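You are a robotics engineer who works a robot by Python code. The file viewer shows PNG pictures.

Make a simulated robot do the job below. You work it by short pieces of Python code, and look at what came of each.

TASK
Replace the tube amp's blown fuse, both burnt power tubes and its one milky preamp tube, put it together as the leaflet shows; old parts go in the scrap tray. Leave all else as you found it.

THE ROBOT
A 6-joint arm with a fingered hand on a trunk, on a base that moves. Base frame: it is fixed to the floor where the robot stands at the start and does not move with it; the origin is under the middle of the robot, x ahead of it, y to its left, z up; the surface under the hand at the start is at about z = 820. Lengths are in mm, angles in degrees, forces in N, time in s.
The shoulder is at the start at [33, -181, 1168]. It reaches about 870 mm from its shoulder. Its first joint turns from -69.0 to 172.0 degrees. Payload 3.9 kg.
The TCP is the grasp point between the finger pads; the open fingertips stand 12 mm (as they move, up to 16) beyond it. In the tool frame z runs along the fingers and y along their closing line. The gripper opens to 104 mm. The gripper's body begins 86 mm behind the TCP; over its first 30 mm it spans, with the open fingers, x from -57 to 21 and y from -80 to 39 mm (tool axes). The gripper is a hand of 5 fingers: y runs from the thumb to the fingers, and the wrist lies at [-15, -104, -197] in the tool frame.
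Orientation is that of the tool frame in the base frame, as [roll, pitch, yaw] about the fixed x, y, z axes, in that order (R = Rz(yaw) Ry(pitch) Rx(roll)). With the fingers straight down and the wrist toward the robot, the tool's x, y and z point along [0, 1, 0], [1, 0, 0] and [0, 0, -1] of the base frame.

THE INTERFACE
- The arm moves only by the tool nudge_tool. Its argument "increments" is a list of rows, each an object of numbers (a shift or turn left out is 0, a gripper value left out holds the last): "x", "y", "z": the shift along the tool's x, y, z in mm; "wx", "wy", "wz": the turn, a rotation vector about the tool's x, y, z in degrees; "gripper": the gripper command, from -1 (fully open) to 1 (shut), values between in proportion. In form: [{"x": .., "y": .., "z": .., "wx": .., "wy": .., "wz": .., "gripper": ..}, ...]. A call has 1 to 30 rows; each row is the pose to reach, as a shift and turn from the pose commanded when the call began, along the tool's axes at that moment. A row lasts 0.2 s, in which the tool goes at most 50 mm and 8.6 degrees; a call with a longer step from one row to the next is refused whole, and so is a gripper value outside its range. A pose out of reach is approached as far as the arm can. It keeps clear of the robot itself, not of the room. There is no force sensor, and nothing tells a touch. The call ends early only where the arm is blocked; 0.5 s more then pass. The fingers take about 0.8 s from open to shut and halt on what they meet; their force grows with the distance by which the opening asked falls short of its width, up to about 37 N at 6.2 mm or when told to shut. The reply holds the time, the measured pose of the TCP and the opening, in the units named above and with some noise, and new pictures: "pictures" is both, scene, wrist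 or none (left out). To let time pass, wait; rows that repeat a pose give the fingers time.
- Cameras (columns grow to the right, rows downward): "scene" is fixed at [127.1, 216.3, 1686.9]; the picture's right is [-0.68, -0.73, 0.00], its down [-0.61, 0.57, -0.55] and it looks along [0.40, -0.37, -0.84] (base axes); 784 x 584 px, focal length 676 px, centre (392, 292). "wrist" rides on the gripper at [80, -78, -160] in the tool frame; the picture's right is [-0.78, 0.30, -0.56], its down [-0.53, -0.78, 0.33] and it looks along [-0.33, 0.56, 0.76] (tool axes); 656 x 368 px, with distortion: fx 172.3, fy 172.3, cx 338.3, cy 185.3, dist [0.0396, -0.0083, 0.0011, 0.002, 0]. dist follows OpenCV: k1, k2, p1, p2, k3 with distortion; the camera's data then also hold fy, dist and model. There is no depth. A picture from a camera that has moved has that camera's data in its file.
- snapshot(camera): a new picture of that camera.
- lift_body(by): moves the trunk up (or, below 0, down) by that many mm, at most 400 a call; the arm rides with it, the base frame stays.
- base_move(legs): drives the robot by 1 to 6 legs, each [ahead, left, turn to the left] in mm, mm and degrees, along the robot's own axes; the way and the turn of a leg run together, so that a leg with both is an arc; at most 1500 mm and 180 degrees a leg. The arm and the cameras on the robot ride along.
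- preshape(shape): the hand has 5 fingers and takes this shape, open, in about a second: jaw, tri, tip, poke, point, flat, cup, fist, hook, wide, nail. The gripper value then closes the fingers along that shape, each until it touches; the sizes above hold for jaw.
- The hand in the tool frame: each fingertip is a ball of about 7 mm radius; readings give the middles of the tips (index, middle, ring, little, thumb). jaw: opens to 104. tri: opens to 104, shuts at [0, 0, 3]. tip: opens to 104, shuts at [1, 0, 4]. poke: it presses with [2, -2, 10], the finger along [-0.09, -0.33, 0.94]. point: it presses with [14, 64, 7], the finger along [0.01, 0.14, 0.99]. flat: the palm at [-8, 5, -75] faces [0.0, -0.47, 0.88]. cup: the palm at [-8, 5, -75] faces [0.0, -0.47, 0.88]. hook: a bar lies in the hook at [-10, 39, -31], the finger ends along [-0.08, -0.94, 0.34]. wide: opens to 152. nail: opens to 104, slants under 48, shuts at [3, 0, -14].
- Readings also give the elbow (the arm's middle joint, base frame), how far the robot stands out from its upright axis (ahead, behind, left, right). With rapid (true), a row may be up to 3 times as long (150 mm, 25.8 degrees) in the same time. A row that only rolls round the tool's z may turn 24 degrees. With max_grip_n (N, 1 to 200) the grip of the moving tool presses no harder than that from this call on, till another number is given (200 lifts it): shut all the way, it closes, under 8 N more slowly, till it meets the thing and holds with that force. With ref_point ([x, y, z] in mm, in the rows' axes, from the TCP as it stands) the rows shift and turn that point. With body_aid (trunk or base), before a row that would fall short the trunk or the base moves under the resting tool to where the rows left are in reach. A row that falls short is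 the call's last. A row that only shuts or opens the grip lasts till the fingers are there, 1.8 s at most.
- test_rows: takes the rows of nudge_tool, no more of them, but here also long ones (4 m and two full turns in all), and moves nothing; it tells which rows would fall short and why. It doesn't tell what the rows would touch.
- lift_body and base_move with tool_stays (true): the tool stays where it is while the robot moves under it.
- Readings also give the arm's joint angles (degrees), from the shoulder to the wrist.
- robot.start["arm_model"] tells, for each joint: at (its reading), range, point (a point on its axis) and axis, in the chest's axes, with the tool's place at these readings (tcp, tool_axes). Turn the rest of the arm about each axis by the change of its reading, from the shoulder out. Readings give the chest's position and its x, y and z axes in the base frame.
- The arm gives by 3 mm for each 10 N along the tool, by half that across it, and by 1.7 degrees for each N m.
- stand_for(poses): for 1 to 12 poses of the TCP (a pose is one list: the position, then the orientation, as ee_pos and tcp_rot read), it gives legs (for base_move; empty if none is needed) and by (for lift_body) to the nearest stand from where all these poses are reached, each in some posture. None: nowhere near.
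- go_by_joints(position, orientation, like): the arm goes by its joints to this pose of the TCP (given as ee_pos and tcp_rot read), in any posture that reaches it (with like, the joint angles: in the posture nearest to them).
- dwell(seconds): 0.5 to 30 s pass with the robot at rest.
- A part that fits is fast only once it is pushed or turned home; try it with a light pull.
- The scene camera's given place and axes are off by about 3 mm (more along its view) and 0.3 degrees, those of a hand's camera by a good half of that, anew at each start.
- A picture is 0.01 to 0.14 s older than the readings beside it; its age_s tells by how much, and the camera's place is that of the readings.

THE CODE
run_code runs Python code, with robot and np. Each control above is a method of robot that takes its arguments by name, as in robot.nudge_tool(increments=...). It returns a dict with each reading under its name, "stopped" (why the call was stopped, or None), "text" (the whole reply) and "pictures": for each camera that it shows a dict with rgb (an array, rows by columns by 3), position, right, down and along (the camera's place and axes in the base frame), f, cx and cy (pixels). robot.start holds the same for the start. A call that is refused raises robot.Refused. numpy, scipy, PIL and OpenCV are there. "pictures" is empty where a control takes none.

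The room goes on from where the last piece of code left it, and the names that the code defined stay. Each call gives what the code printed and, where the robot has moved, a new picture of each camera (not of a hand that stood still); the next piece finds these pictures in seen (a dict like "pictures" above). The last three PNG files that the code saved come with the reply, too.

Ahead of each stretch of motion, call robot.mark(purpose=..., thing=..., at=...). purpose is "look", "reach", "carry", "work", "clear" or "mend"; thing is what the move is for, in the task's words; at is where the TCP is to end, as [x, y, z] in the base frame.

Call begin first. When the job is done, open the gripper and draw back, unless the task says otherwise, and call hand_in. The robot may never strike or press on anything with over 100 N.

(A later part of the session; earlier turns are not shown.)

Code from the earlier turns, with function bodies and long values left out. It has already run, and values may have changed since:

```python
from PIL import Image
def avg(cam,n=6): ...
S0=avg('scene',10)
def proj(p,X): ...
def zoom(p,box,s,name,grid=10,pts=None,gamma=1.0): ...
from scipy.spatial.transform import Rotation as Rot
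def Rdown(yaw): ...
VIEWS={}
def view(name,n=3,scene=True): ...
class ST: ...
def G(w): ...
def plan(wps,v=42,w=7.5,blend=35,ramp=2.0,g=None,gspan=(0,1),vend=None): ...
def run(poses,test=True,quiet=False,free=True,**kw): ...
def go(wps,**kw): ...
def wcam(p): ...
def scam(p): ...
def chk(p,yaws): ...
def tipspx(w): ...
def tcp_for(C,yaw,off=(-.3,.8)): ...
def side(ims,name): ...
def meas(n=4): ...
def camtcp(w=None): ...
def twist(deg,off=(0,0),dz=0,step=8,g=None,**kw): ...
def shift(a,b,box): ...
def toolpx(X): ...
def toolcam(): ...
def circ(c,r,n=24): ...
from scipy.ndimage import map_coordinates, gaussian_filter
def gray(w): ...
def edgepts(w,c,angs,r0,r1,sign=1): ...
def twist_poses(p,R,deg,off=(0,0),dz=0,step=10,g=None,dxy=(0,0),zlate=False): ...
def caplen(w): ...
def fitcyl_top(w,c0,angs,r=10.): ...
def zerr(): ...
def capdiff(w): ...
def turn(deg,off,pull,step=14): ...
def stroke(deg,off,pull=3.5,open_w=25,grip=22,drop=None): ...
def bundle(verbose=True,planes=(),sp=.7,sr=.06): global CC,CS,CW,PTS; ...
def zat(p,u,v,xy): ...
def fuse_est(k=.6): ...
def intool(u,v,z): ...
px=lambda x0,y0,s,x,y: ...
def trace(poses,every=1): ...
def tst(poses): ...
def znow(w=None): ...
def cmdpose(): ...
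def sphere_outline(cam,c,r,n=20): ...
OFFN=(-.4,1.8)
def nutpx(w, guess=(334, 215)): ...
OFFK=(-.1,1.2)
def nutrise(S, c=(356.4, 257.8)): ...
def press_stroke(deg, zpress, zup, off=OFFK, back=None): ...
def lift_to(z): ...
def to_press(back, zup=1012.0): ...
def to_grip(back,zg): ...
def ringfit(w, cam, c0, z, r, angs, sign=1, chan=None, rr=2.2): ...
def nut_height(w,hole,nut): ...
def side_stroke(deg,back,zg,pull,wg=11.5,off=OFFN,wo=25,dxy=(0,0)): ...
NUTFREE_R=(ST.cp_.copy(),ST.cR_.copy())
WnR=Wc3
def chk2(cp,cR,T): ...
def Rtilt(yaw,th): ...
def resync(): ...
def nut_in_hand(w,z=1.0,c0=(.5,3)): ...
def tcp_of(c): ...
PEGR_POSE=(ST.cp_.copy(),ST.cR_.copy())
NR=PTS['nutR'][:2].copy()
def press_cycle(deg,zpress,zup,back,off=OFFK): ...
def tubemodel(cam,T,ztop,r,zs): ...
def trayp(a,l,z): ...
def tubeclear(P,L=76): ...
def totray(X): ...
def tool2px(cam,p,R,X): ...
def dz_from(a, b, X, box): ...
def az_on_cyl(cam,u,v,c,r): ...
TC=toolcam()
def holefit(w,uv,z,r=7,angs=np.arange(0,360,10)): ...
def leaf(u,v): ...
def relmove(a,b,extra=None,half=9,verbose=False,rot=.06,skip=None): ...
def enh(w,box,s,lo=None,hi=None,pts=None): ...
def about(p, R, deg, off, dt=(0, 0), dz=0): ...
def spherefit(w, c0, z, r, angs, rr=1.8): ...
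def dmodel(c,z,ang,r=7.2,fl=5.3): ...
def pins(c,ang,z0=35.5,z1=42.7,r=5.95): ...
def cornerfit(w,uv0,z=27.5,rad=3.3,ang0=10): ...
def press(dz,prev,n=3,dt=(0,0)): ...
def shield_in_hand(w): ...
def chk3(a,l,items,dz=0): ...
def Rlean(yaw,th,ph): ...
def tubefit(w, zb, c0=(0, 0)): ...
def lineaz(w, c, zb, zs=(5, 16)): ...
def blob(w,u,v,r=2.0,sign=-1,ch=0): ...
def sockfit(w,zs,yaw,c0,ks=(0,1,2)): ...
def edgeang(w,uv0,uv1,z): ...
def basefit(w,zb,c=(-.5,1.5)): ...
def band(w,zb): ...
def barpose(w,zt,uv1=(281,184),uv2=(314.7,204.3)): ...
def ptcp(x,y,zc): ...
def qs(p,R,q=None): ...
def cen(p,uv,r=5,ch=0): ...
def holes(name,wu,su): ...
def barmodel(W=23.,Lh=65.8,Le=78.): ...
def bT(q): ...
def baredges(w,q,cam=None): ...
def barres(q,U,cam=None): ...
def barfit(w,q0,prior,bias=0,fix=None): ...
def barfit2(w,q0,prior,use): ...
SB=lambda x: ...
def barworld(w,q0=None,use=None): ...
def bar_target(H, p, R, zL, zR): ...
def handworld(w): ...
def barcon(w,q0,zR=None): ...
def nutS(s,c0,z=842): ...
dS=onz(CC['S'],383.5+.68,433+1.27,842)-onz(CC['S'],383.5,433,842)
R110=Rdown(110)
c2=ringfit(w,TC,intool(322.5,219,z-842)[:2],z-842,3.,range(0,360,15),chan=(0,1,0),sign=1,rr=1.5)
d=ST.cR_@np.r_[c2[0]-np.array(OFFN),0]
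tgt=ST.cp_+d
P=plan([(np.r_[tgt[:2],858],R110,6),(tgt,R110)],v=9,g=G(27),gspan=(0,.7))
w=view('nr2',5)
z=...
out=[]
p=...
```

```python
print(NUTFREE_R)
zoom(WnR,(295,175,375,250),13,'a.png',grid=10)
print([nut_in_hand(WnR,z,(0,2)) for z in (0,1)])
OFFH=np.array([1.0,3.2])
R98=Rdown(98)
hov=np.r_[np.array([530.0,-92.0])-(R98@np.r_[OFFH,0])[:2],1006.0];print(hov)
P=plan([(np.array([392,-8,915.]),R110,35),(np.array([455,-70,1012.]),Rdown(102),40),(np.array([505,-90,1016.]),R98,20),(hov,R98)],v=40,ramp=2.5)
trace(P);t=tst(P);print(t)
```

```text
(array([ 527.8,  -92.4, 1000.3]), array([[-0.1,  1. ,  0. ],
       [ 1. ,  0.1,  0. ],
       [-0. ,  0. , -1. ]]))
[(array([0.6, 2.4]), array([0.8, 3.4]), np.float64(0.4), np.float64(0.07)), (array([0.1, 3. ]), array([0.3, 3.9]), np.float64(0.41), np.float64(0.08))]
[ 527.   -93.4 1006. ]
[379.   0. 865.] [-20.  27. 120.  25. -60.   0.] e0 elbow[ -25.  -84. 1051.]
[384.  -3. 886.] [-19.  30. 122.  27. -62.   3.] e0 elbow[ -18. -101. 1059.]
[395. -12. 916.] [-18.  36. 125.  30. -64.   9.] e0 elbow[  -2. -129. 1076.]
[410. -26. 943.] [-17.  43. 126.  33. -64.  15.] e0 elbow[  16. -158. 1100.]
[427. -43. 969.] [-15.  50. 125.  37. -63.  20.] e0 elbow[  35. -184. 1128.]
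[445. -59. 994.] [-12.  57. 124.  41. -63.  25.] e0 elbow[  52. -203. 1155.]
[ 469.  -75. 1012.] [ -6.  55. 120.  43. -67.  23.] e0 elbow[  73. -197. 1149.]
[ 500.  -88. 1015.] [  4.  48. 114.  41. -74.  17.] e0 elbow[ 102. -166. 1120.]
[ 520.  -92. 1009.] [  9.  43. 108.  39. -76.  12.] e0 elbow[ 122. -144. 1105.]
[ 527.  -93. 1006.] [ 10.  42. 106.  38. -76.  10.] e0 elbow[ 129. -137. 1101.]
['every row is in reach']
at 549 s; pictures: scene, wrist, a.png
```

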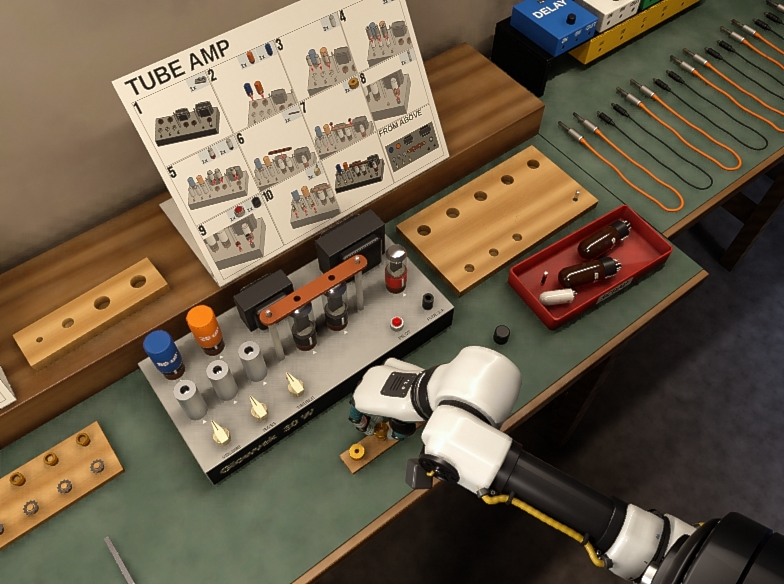

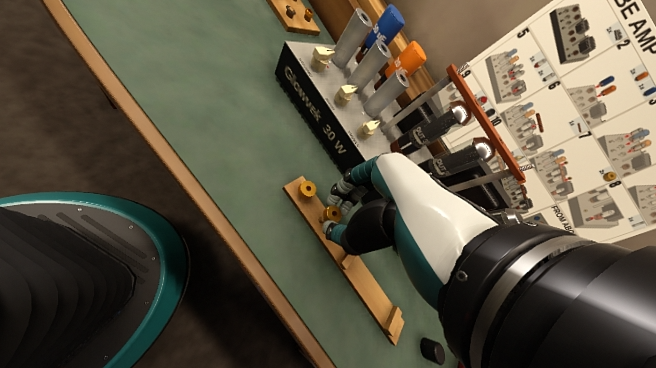

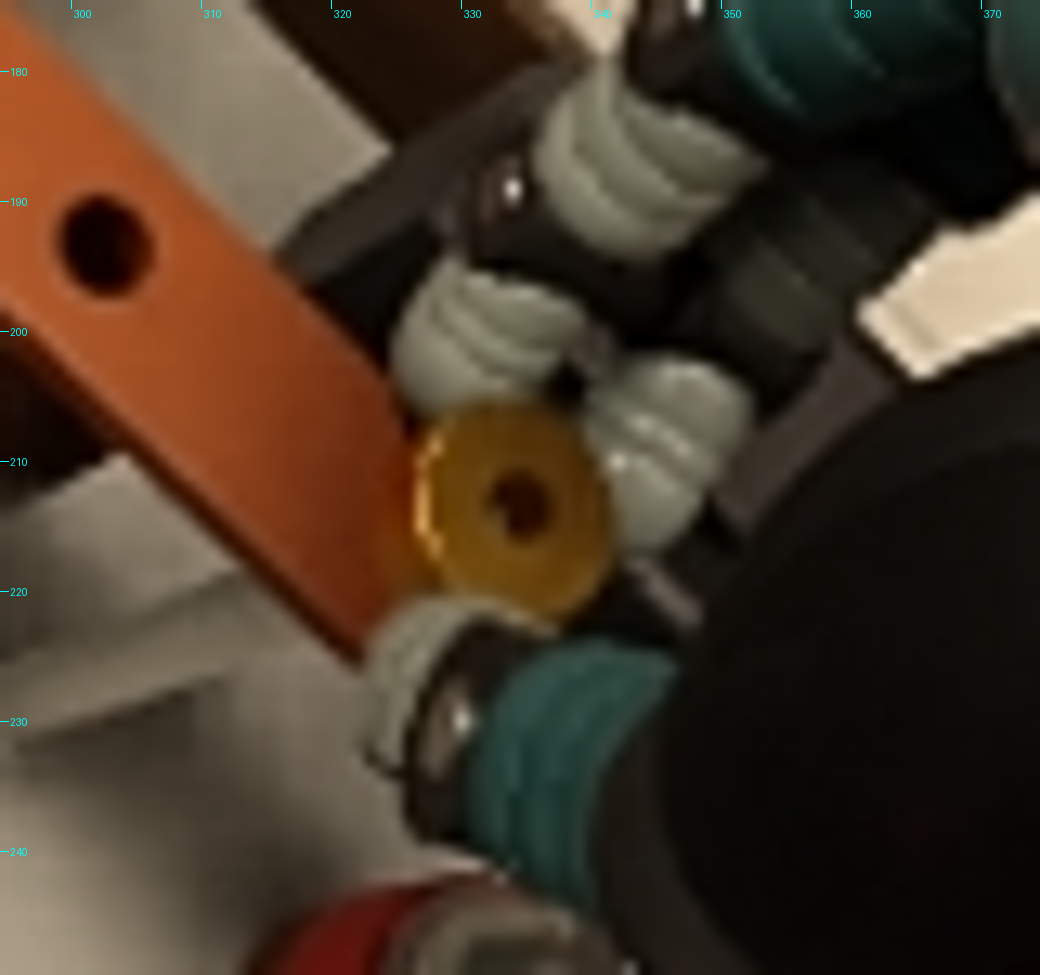

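```python
hov=NUTFREE_R[0]+R98@np.array([-.9,0,0]);hov[2]=1004.5
P=plan([(np.array([392,-8,915.]),R110,35),(np.array([455,-70,1012.]),Rdown(102),40),(np.array([510,-91,1017.]),R98,16),(hov,R98)],v=40,ramp=2.5)
run(P)
w=view('nr3',6)
m=relmove(WnR,w,rot=.3,verbose=True);print(m)
a=nut_in_hand(w,0,(0,2));b=nut_in_hand(WnR,0,(0,2));print(a,b)
err=m[:2]+(R98@np.r_[a[1]-b[1],0])[:2];print('nut vs reference',err)
zoom(w,(295,175,375,250),13,'b.png',grid=10)
```

```text
pos [ 527.8  -93.6 1005.1] rot [179.9, 0.1, 98.3] w 14.7 | err [-0.12 -0.3   0.6 ] [-0.08 -0.11  0.3 ] | q [ 10.  41.   0. 108.  38. -76.  11.] chest z 1338.4
33 pts rms 0.4970468510323942
[ 0.3 -0.8  6.2  0.1 -0.1  0.2]
(array([2. , 1.2]), array([2.3, 3.2]), np.float64(0.32), np.float64(0.09)) (array([0.6, 2.4]), array([0.8, 3.4]), np.float64(0.4), np.float64(0.07))
nut vs reference [-0.   0.7]
at 552 s; pictures: scene, wrist, b.png
```

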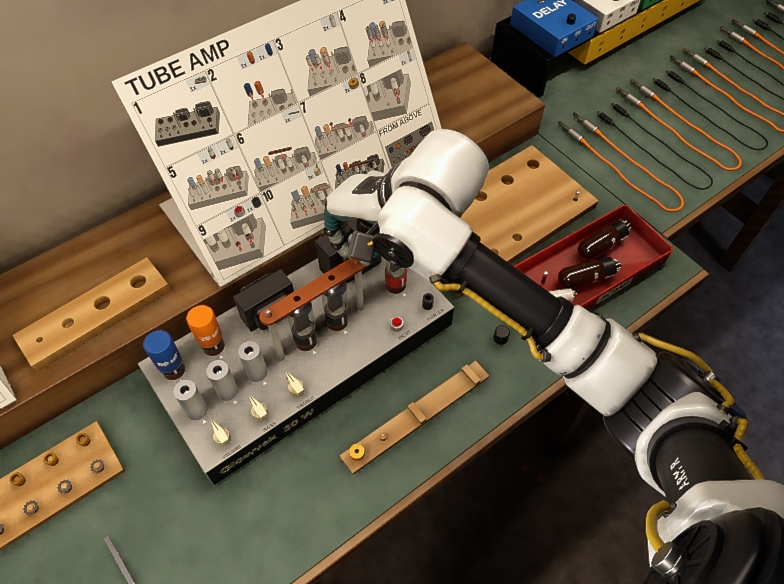

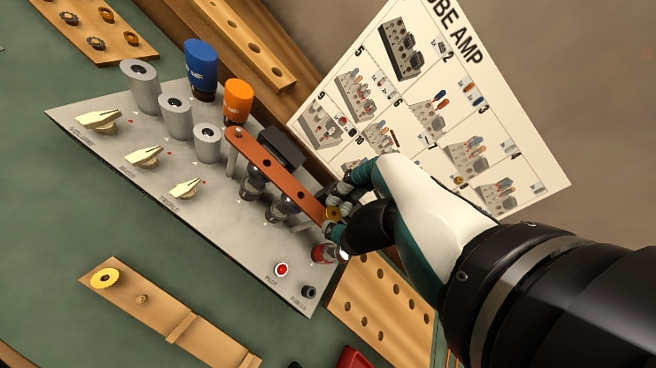

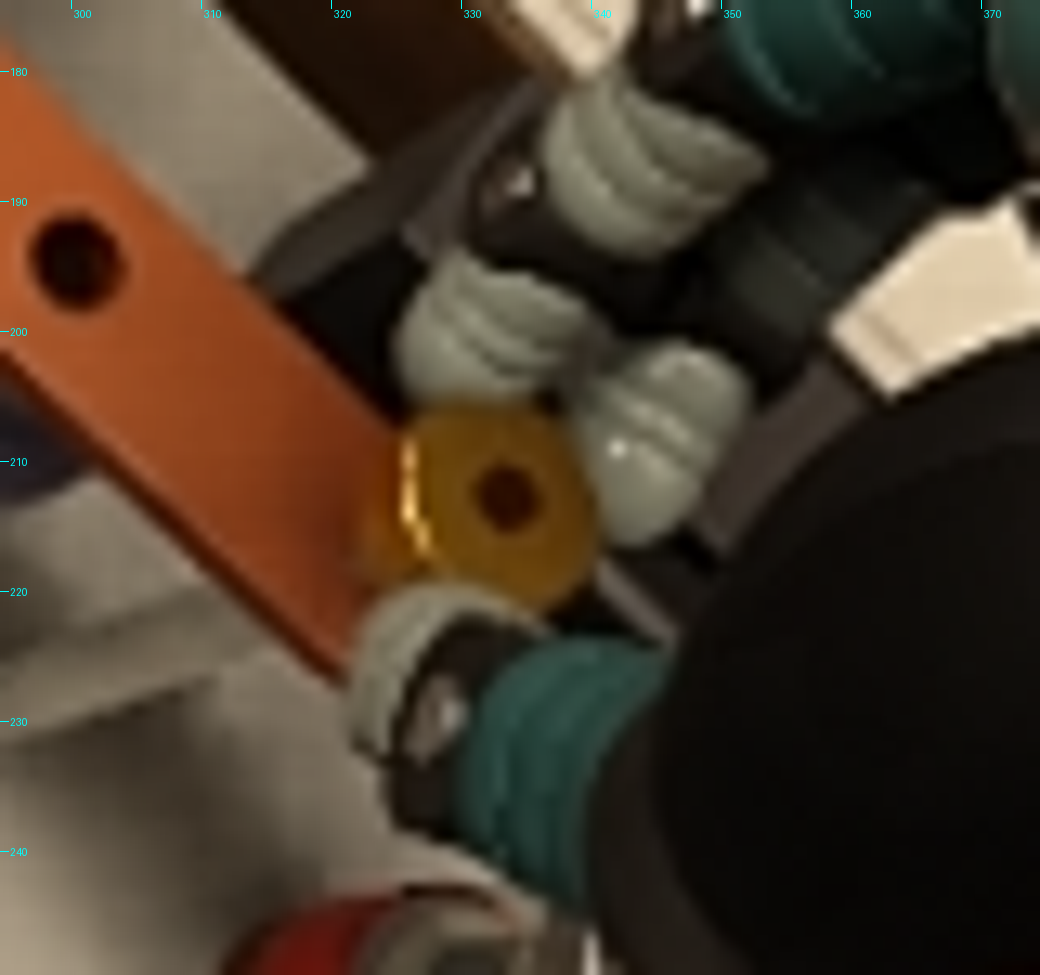

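```python
p=ST.cp_.copy();w0=VIEWS['nr3']['w']
run([(p+d,R98,None) for d in np.array([[0,-.6,-1.2],[0,-.7,-3.5],[0,-.7,-6],[0,-.7,-8]])])
w=view('nr4',6)
print(relmove(w0,w,rot=.3),relmove(WnR,w,rot=.3),znow(),nut_in_hand(w,0,(1,2)),ST.tips[[0,1,4]])
zoom(w,(295,175,375,250),13,'b.png',grid=10)
```

```text
pos [527.1 -93.2 997.4] rot [179.9, 0.1, 98.3] w 14.3 | err [-0.82  0.8   0.9 ] [-0.08 -0.11  0.3 ] | q [ 10.  41.   0. 107.  37. -76.  10.] chest z 1338.3
[-0.2  0.3 -9.1  0.1 -0.   0. ] [ 0.3 -0.7 -3.   0.2  0.   0.2] 997.0800628655484 (array([1.8, 1.5]), array([1.6, 2.7]), np.float64(0.35), np.float64(0.16)) [[  8.2  14.6   4.9]
 [ -8.9  13.    3.3]
 [  1.4 -12.8   3.5]]
at 553 s; pictures: scene, wrist, b.png
```

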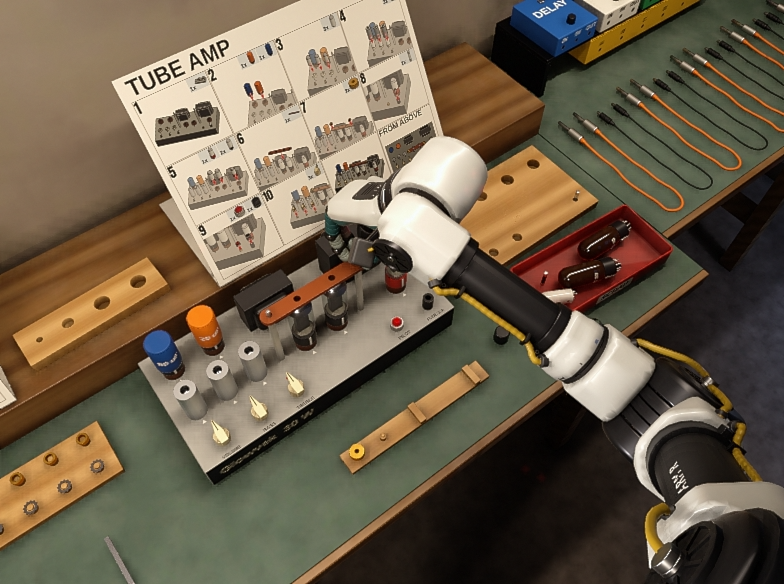

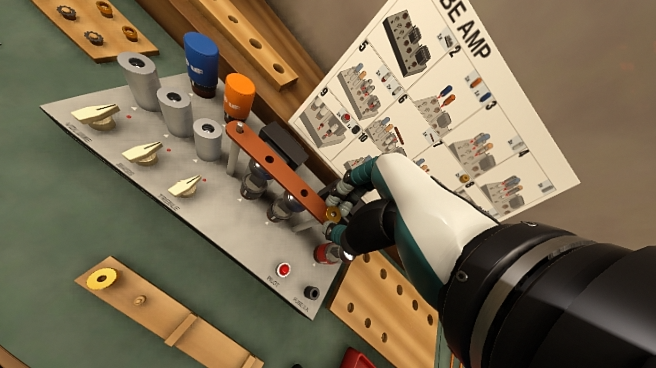

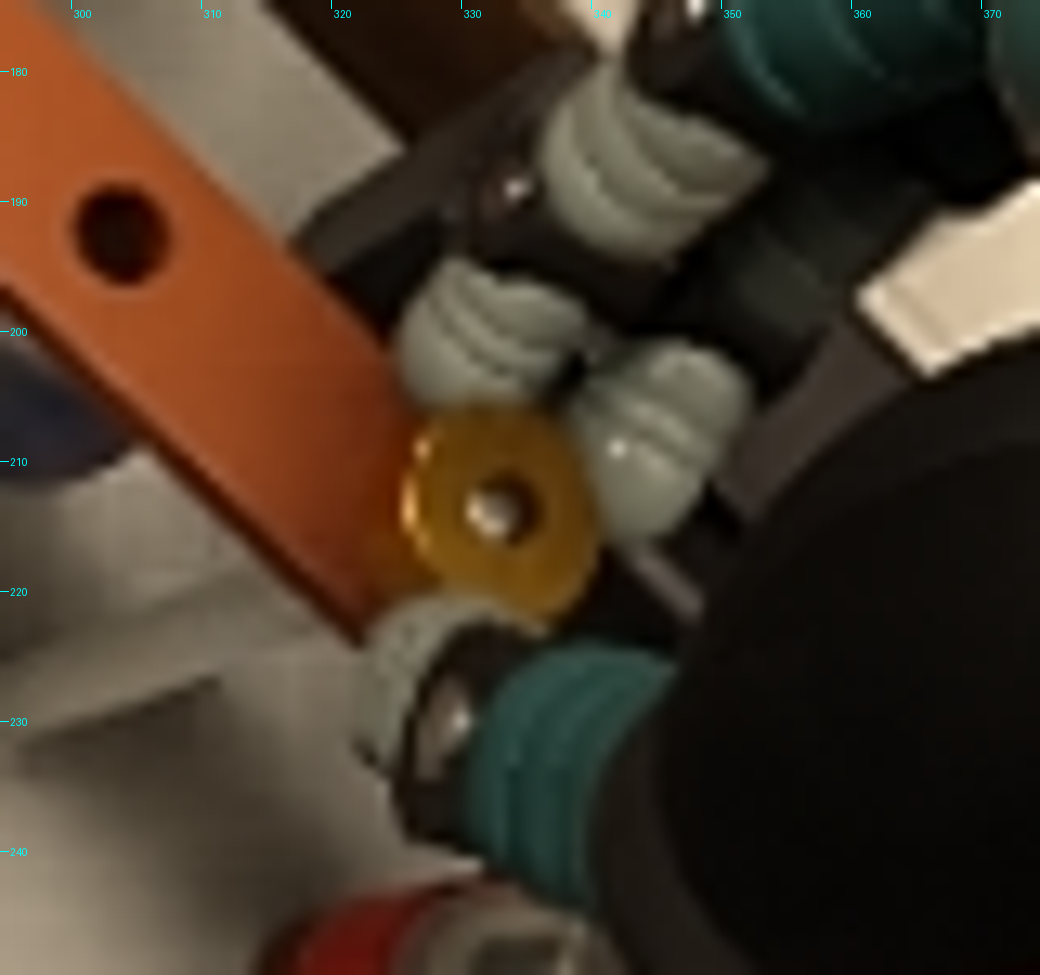

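```python
robot.mark(purpose='work',thing='right thumb nut',at=[NR[0],NR[1],996])
w0=VIEWS['nr4']['w']
p=ST.cp_+[0,0,-.8]
ps=[(p,R98,None)]+twist_poses(p,R98,-50,(1.0,2.6),dz=-.2,step=12)
run(ps)
w=view('nr5',6)
print(znow(),nut_in_hand(w,0,(1,2)),ST.tips[[0,1,4]])
zoom(w,(295,175,375,250),13,'b.png',grid=10)
zoom(VIEWS['nr5']['s'],(320,220,400,300),12,'a.png',grid=10)
```

```text
pos [526.6 -91.9 994.9] rot [-179.8, 0.1, 48.0] w 14.5 | err [-1.15 -0.25 -0.6 ] [ 0.06  0.22 -0.  ] | q [ 18.  18.   0. 101.  -9. -94.  45.] chest z 1338.5
996.3974772709226 (array([1.3, 1.5]), array([1.2, 3. ]), np.float64(0.96), np.float64(0.29)) [[  7.7  15.    3.6]
 [ -8.9  13.    3.3]
 [  1.4 -12.8   3.5]]
at 555 s; pictures: scene, wrist, b.png, a.png
```

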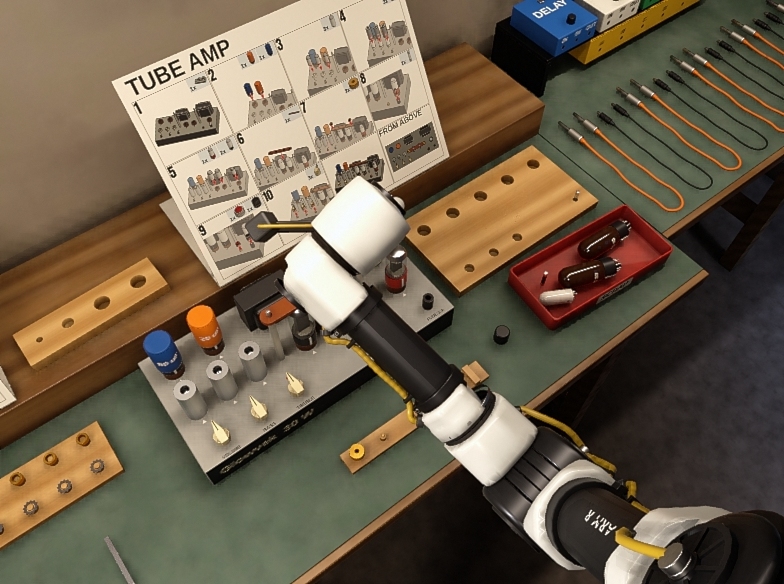

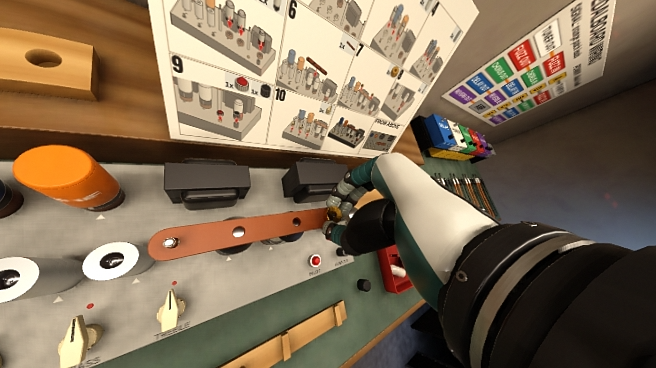

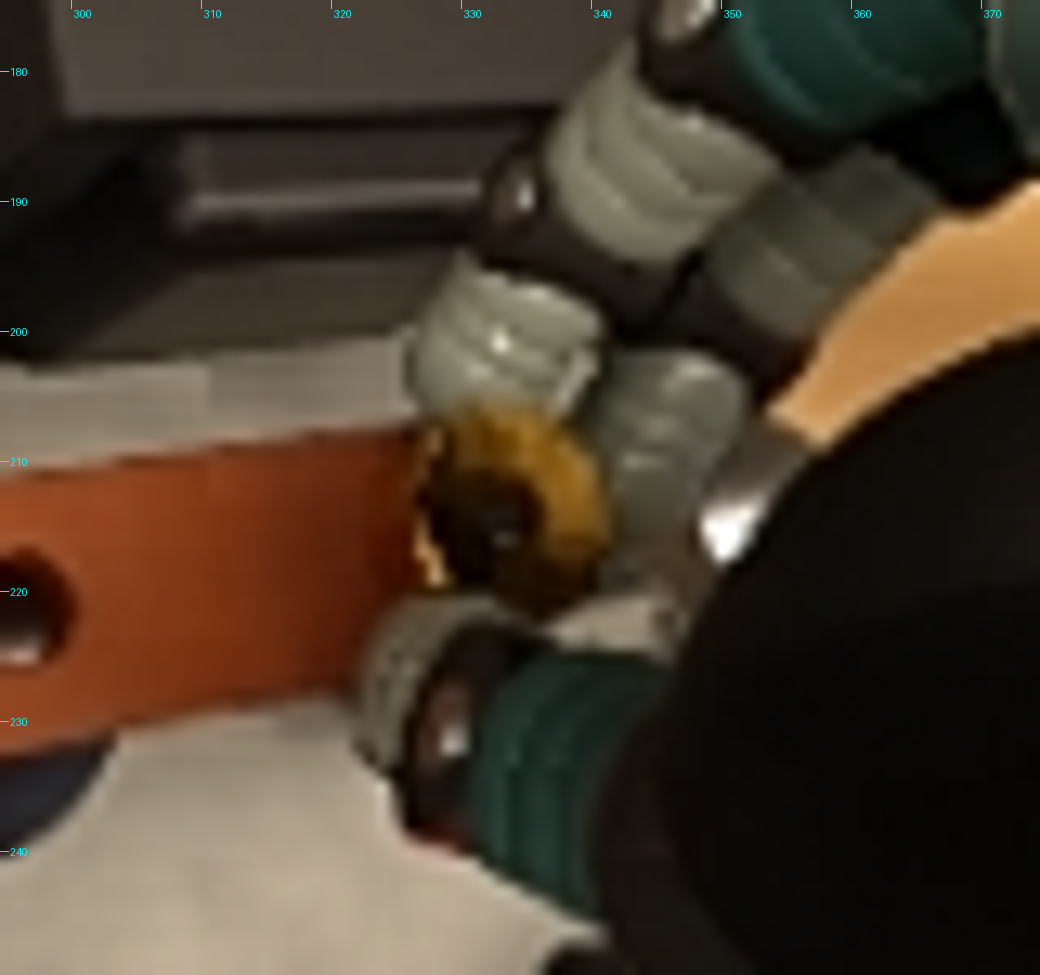

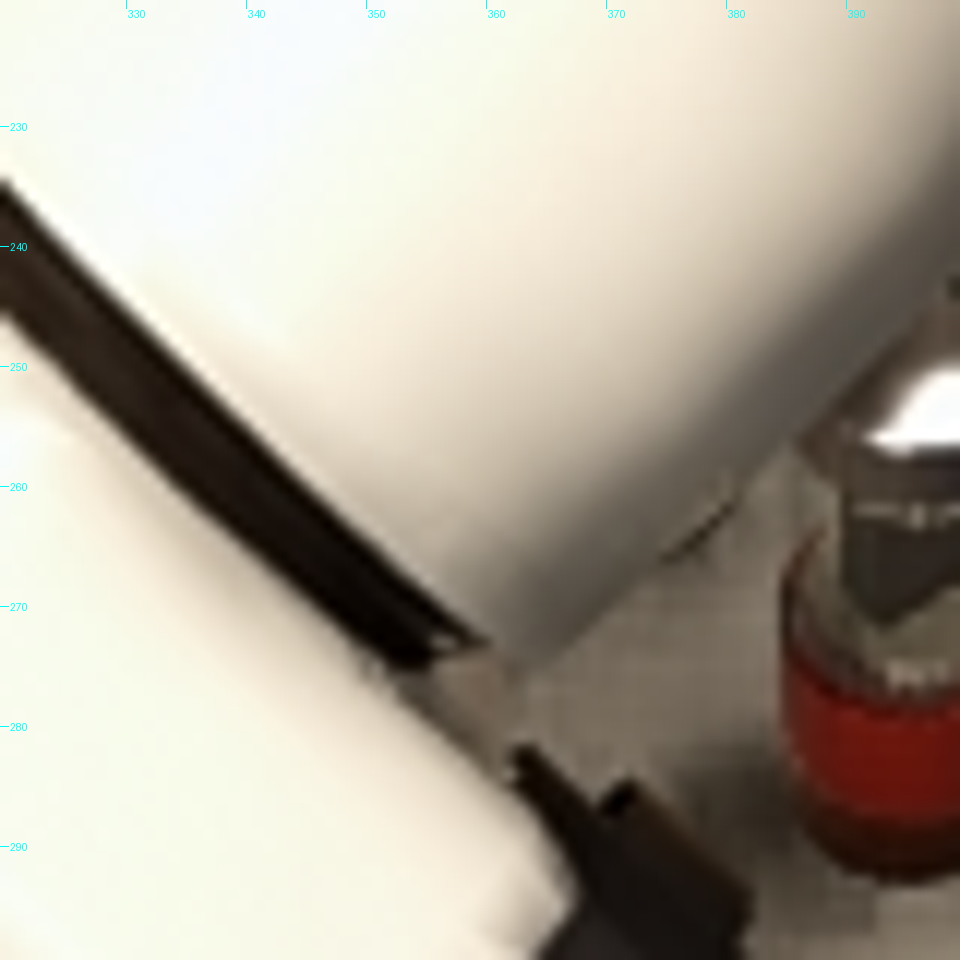

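```python
def yawof(R): return float(np.degrees(np.arctan2(R[1,0],R[0,0])))
def to_press2(C,yaw1,zup):
    p=ST.cp_.copy();R=ST.cR_.copy();y0=yawof(R);c=np.array([C[0],C[1],zup])-R@np.r_[OFFK,0]
    ps=[(p,R,G(20)),((p+c)/2,R,None),(c,R,None)]
    tw=twist_poses(c,R,yaw1-y0,OFFK,step=20);n=len(tw)
    ps+=[(a,b,G(20-11*(i+1)/n)) for i,(a,b,g) in enumerate(tw)]
    run(ps,quiet=True)
def cyc(zpress,zup,deg=-140,back=True):
    # down on the rim, turn, up, and swing back, in two calls
    p=ST.cp_.copy();R=ST.cR_.copy()
    ps=[(np.r_[p[:2],(p[2]+zpress)/2],R,None),(np.r_[p[:2],zpress],R,None)]
    ps+=twist_poses(ps[-1][0],R,deg,OFFK,step=15)
    run(ps,quiet=True);z=znow();e=(ST.p-ST.cp_)[:2];ye=Rot.from_matrix(ST.R@ST.cR_.T).as_rotvec(degrees=True)[2]
    tips=ST.tips[[0,1,4]].tolist()
    p=ST.cp_.copy();R=ST.cR_.copy()
    ps=[(np.r_[p[:2],(p[2]+zup)/2],R,None),(np.r_[p[:2],zup],R,None)]
    if back: ps+=twist_poses(ps[-1][0],R,-deg if back is True else back,OFFK,step=21)
    run(ps,quiet=True)
    print('contact z',round(z,1),'cmd',zpress,'xy',e.round(1),'yaw',round(ye,2),tips)
    return z
CR=np.array([529.7,-92.2])
robot.mark(purpose='work',thing='right thumb nut',at=[CR[0],CR[1],1002])
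to_press2(CR,170,1014)
NIM=[(avg('wrist',8),avg('scene',8))]
for k in range(3):
    cyc(1002.0-.3*k,1013.5)
    NIM.append((avg('wrist',8),avg('scene',8)))
def strip(ims,box,s,name,gamma=1.0):
    L=[zoom(a,box,s,None,grid=10,gamma=gamma) for a in ims];W_=L[0].width;H_=L[0].height;n=min(4,len(L))
    o=Image.new('RGB',(W_*n,H_*((len(L)+n-1)//n)))
    for i,a in enumerate(L): o.paste(a,((i%n)*W_,(i//n)*H_))
    o.save(name)
strip([a for a,b in NIM],(305,195,350,240),8,'b.png',.7)
strip([S0]+[b for a,b in NIM],(340,240,376,276),10,'a.png')
```

```text
contact z 1007.9 cmd 1002.0 xy [0.2 0.9] yaw 0.4 [[8.0, 11.0, 4.4], [-9.1, 11.1, 2.8], [0.1, -13.0, 2.8]]
contact z 1007.4 cmd 1001.7 xy [1.4 1. ] yaw 0.2 [[8.0, 11.0, 4.4], [-9.2, 11.3, 3.0], [0.1, -13.0, 2.8]]
contact z 1007.4 cmd 1001.4 xy [1.  1.3] yaw -0.0 [[8.0, 11.0, 4.4], [-7.8, 10.3, 2.8], [0.1, -13.0, 2.8]]
at 575 s; pictures: scene, wrist, b.png, a.png
```

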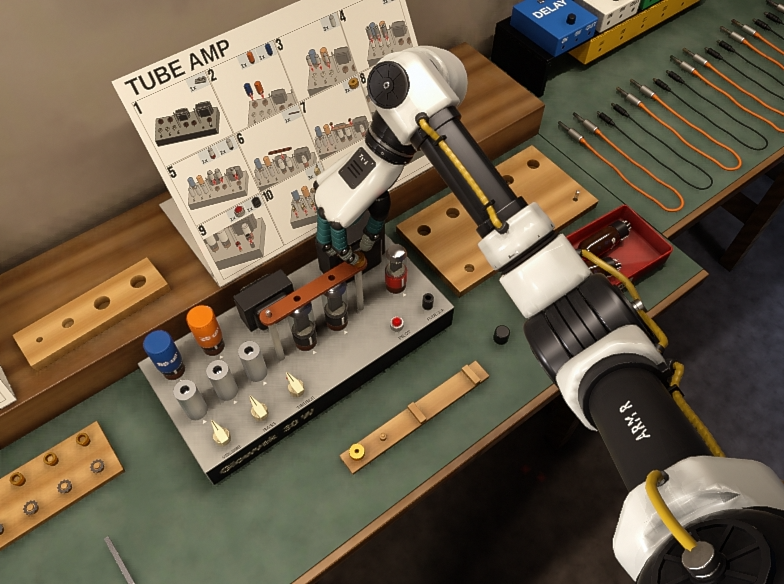

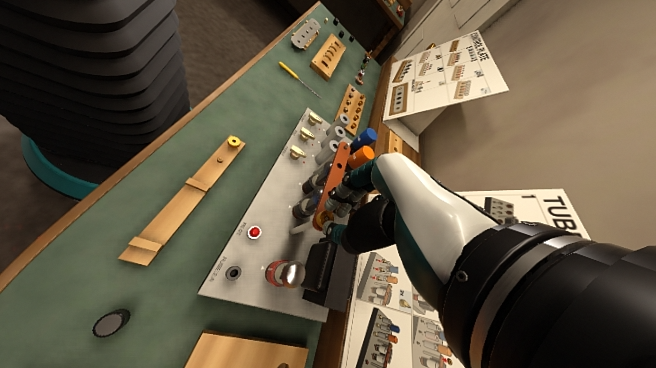

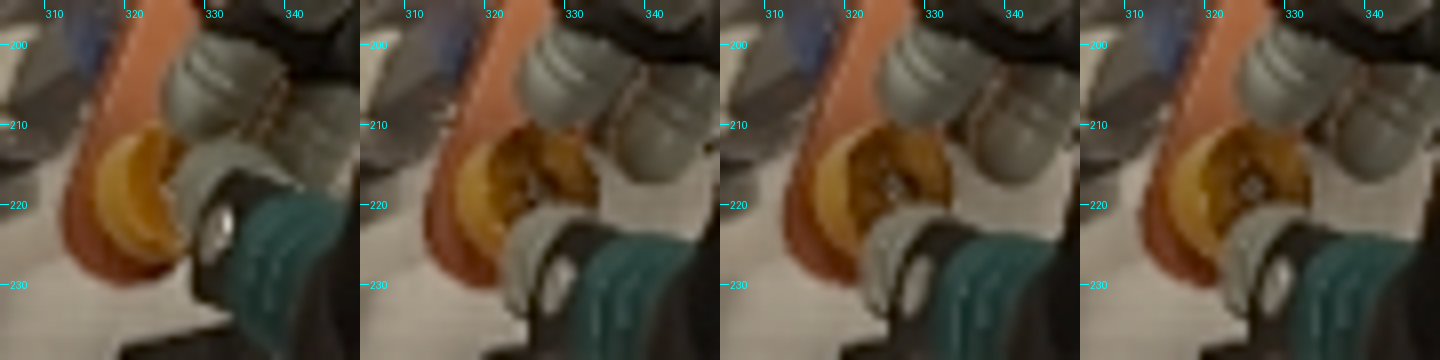

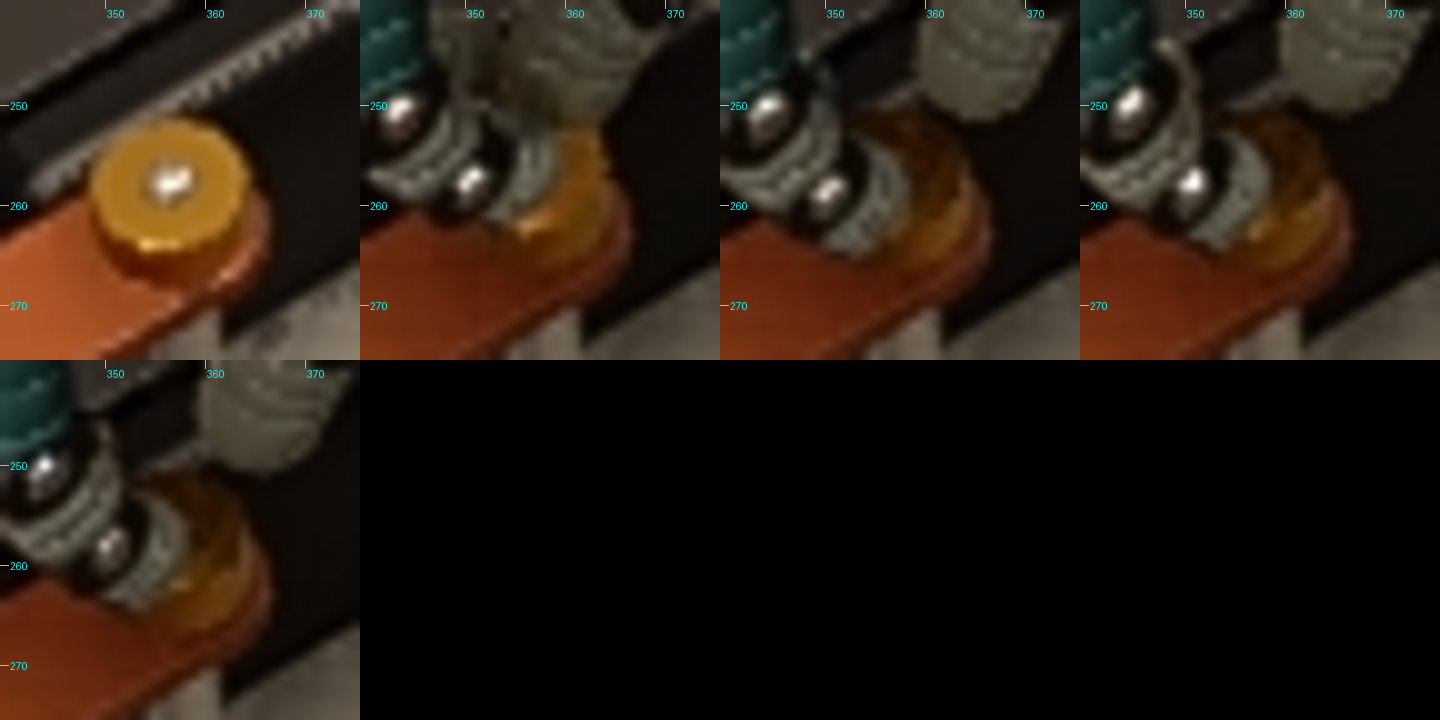

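```python
a=proj(TC,np.array([[0,1.5,25.],[0,1.5,26.]]));dz=a[1]-a[0];print(dz,np.linalg.norm(dz))
def gapR(w,rows=(217,218,219,220,221),u0=308,u1=321):
    f=w['rgb'].astype(float);us=np.arange(u0,u1,.05);o=[]
    for v in rows:
        vv=v-(us-316)*0.0
        ch=lambda k:gaussian_filter(map_coordinates(f[...,k],[vv+0*us,us],order=3),6)
        Rr_,Gg,Bb=ch(0),ch(1),ch(2)
        e1=us[np.argmin(np.gradient(Bb+Gg)[:int(6.5/.05)])]
        k0=int((e1+1.2-u0)/.05);e2=us[k0+np.argmax(np.gradient(Gg-Bb*.3)[k0:k0+int(4.5/.05)])]
        o.append((e1,e2))
    o=np.array(o);return o.mean(0).round(2),round(float((o[:,1]-o[:,0]).mean()),2)
for a,b in NIM: print(gapR(a))
```

```text
[-0.4  0.2] 0.4255887777011128
(array([312.4, 316.5]), 4.07)
(array([312.8, 316.6]), 3.75)
(array([312.6, 316.4]), 3.79)
(array([312.4, 315.7]), 3.27)
at 575 s; pictures: none, as the robot has not moved
```

```python
for k in range(3,8):
    cyc(1002.0-.36*k,1013.5-.36*(k-2))
    NIM.append((avg('wrist',8),avg('scene',8)));print(gapR(NIM[-1][0]))
strip([a for a,b in NIM[1:]],(305,195,350,240),8,'b.png',.7)
strip([S0]+[b for a,b in NIM[2:]],(340,240,376,276),10,'a.png',.8)
```

```text
contact z 1006.8 cmd 1000.92 xy [2.5 1.6] yaw 0.2 [[8.0, 11.0, 4.4], [-9.8, 11.1, 3.8], [0.1, -13.0, 2.8]]
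(array([312.8, 316.4]), 3.56)
contact z 1006.6 cmd 1000.56 xy [1.3 1.3] yaw 0.2 [[8.0, 11.0, 4.4], [-9.3, 11.3, 4.1], [0.1, -13.0, 2.8]]
(array([312.9, 316.1]), 3.27)
contact z 1005.9 cmd 1000.2 xy [1.2 0.4] yaw 0.2 [[8.0, 11.0, 4.4], [-9.2, 11.1, 3.2], [0.1, -13.0, 2.8]]
(array([312.6, 315.6]), 2.99)
contact z 1006.4 cmd 999.84 xy [0.9 1.1] yaw 0.4 [[8.0, 11.0, 4.4], [-9.6, 11.0, 3.9], [0.1, -13.0, 2.8]]
(array([312.8, 314.8]), 2.02)
contact z 1005.6 cmd 999.48 xy [ 1.6 -0.1] yaw 0.2 [[8.0, 11.0, 4.4], [-9.0, 9.8, 3.3], [0.1, -13.0, 2.8]]
(array([313. , 316.1]), 3.09)
at 602 s; pictures: scene, wrist, b.png, a.png
```

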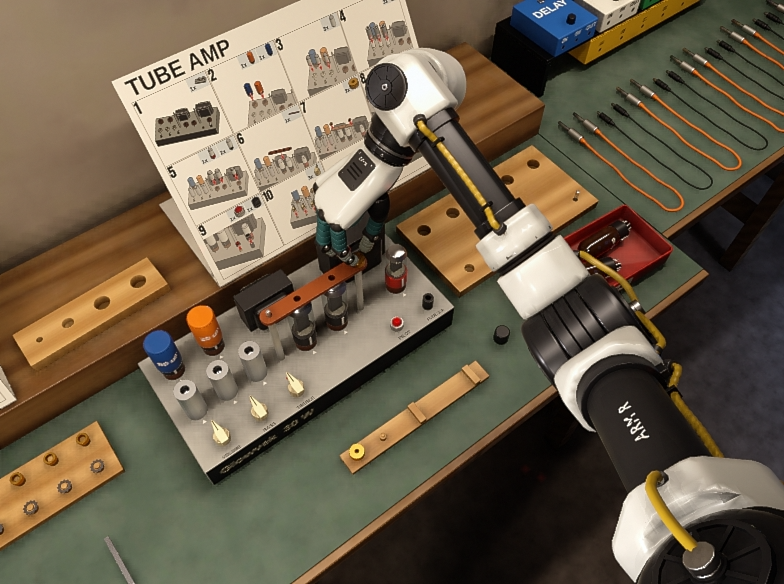

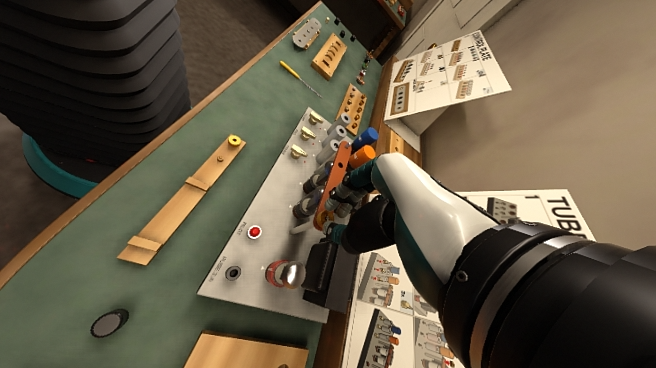

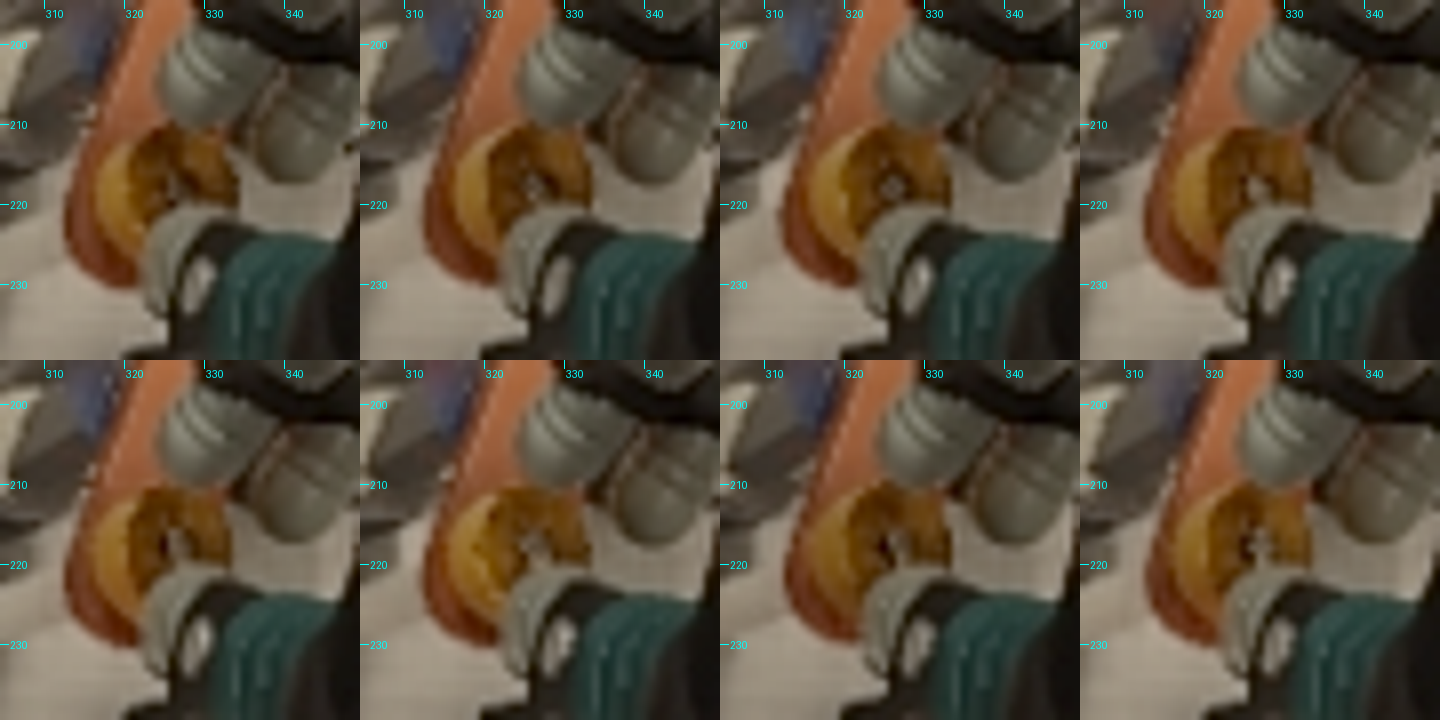

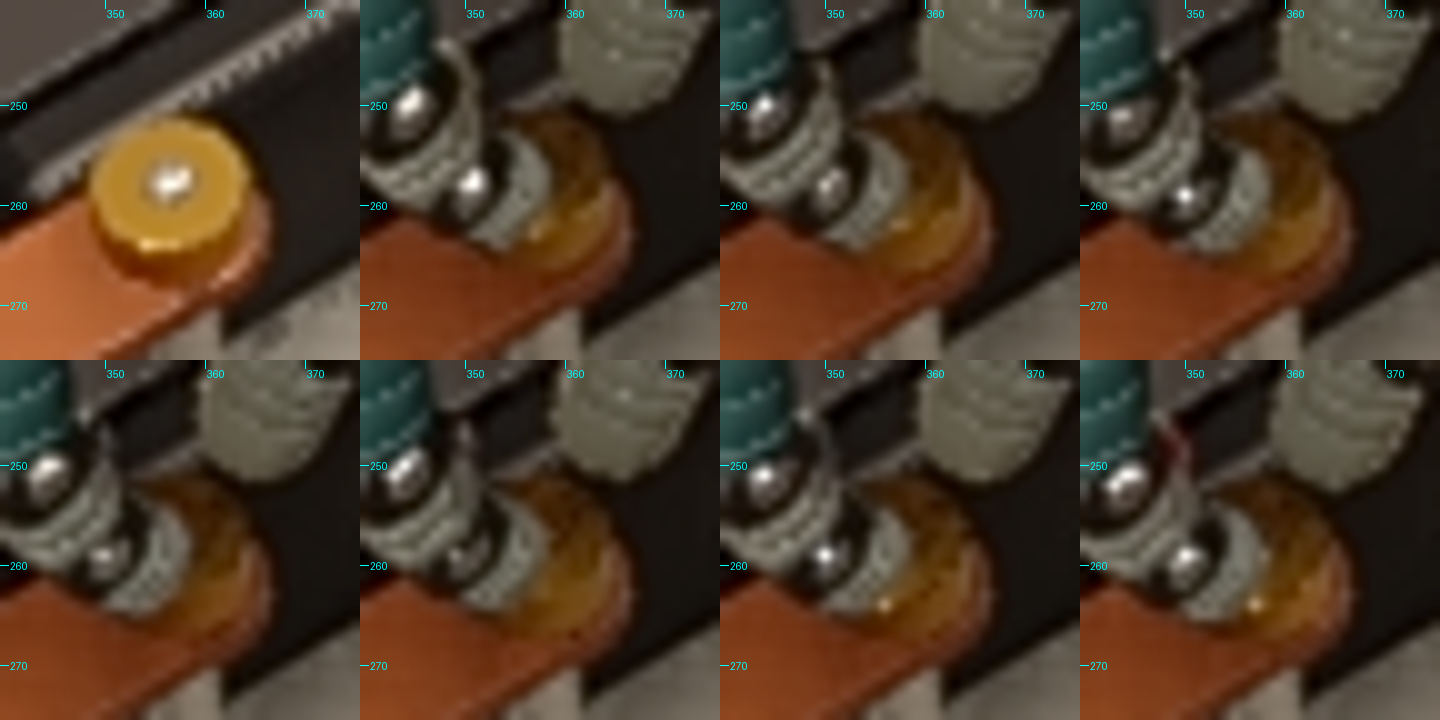

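```python
for k,deg in zip(range(8,11),(-140,-135,-140)):
    cyc(1002.0-.36*k,1013.5-.36*(k-2),deg)
    NIM.append((avg('wrist',10),avg('scene',10)));print(gapR(NIM[-1][0]))
strip([a for a,b in NIM[-4:]],(310,205,340,235),12,'b.png',.7)
strip([b for a,b in NIM[-4:]],(345,245,370,270),14,'a.png',.7)
def dif(a,b,box):
    x0,y0,x1,y1=box;A=a['rgb'][y0:y1,x0:x1].astype(float);B=b['rgb'][y0:y1,x0:x1].astype(float)
    return round(float(np.sqrt(((A/A.mean()-B/B.mean())**2).mean())),3)
print([dif(NIM[i][1],NIM[i+1][1],(357,260,364,268)) for i in range(1,len(NIM)-1)])
```

```text
contact z 1004.9 cmd 999.12 xy [ 2.  -0.1] yaw 0.2 [[8.0, 11.0, 4.4], [-9.3, 11.0, 4.1], [0.1, -13.0, 2.8]]
(array([313.3, 316.4]), 3.12)
contact z 1004.1 cmd 998.76 xy [2.  0.3] yaw 0.3 [[8.0, 11.0, 4.4], [-9.0, 9.6, 2.7], [0.1, -13.0, 2.8]]
(array([313. , 315.4]), 2.42)
contact z 1001.1 cmd 998.4 xy [0.8 0.3] yaw 0.3 [[8.0, 11.0, 4.4], [-9.1, 10.6, 4.3], [-0.9, -13.4, 3.2]]
(array([313.2, 315.4]), 2.24)
[0.175, 0.184, 0.18, 0.128, 0.167, 0.158, 0.251, 0.182, 0.155, 0.189]
at 619 s; pictures: scene, wrist, b.png, a.png
```

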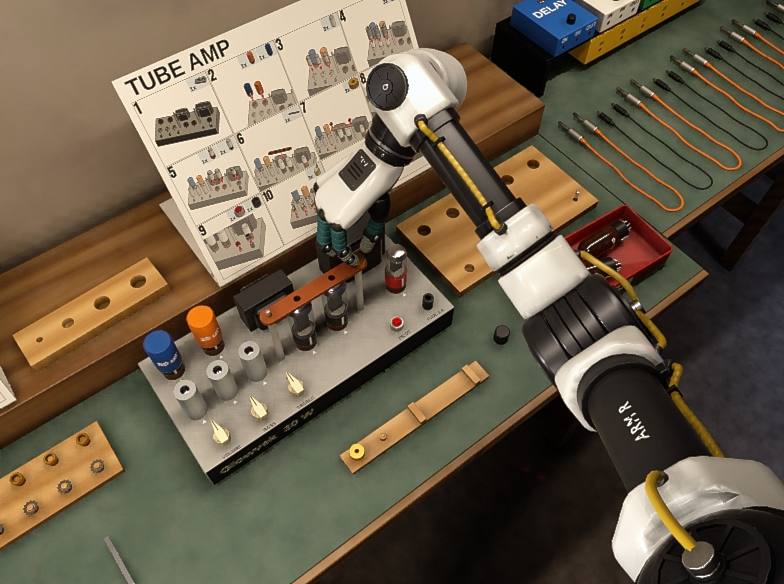

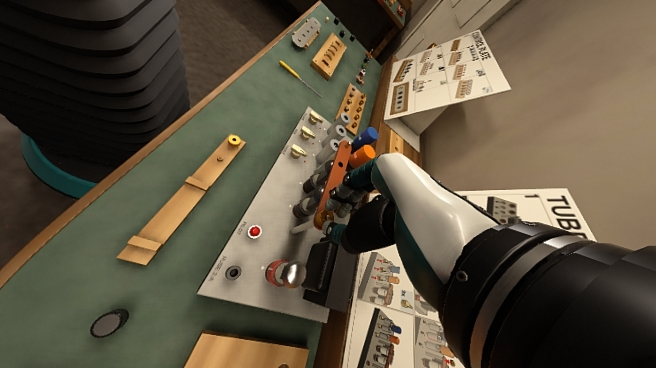

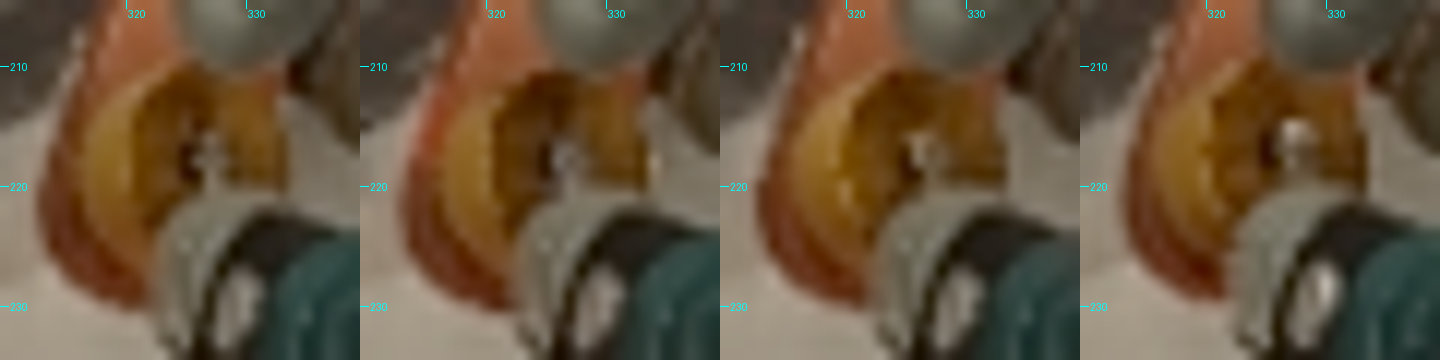

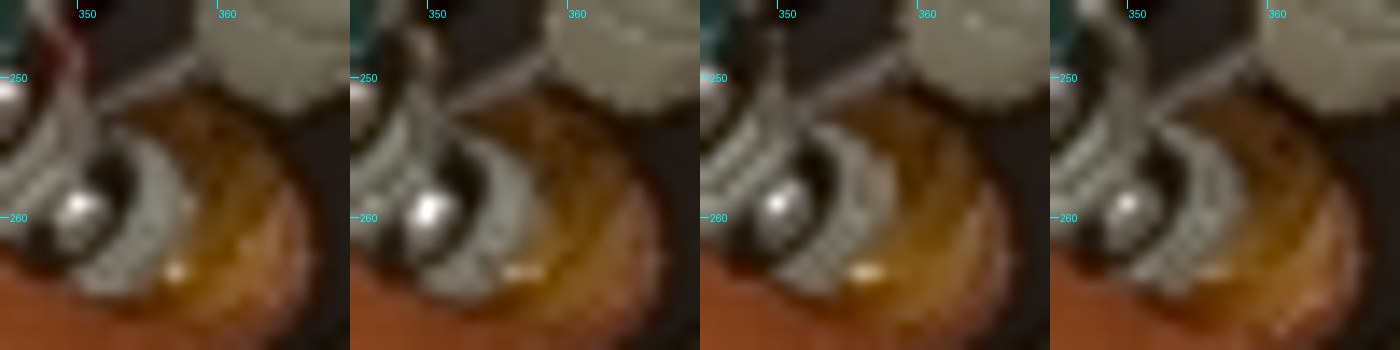

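```python
CRc=(ST.cp_+ST.cR_@np.r_[OFFK,0])[:2];print(CRc)
robot.mark(purpose='work',thing='right thumb nut',at=[CRc[0],CRc[1],993])
ps=twist_poses(ST.cp_,ST.cR_,93-yawof(ST.cR_),OFFK,step=20);n=len(ps)
ps=[(p,R,G(9+(26-9)*(i+1)/n)) for i,(p,R,g) in enumerate(ps)]
p,R,_=ps[-1];z0=p[2];pg=np.r_[(np.r_[CRc,0]-R@np.array([-.1,1.9,0]))[:2],992.8]
ps+=[(p+(pg-p)*f,R,None) for f in (.3,.75,1)]
run(ps)
w=view('nr6',6);z=znow();print(z,nut_in_hand(w,z-991.7,(0,2)),ST.tips[[0,1,4]].tolist())
zoom(w,(305,185,365,245),16,'b.png',grid=10,gamma=.8)
```

```text
[529.7 -92.2]
pos [527.7 -92.  993.5] rot [-179.9, -0.4, 93.1] w 25.9 | err [-0.1  0.2  0.7] [0.39 0.12 0.1 ] | q [ 10.  38.   0. 107.  32. -77.  15.] chest z 1338.3
993.2772920328139 (array([-0.5,  2.2]), array([0.5, 2.3]), np.float64(0.81), np.float64(0.7)) [[7.3, 19.9, 3.4], [-8.7, 19.8, 4.1], [-0.1, -21.0, 3.3]]
at 621 s; pictures: scene, wrist, b.png
```

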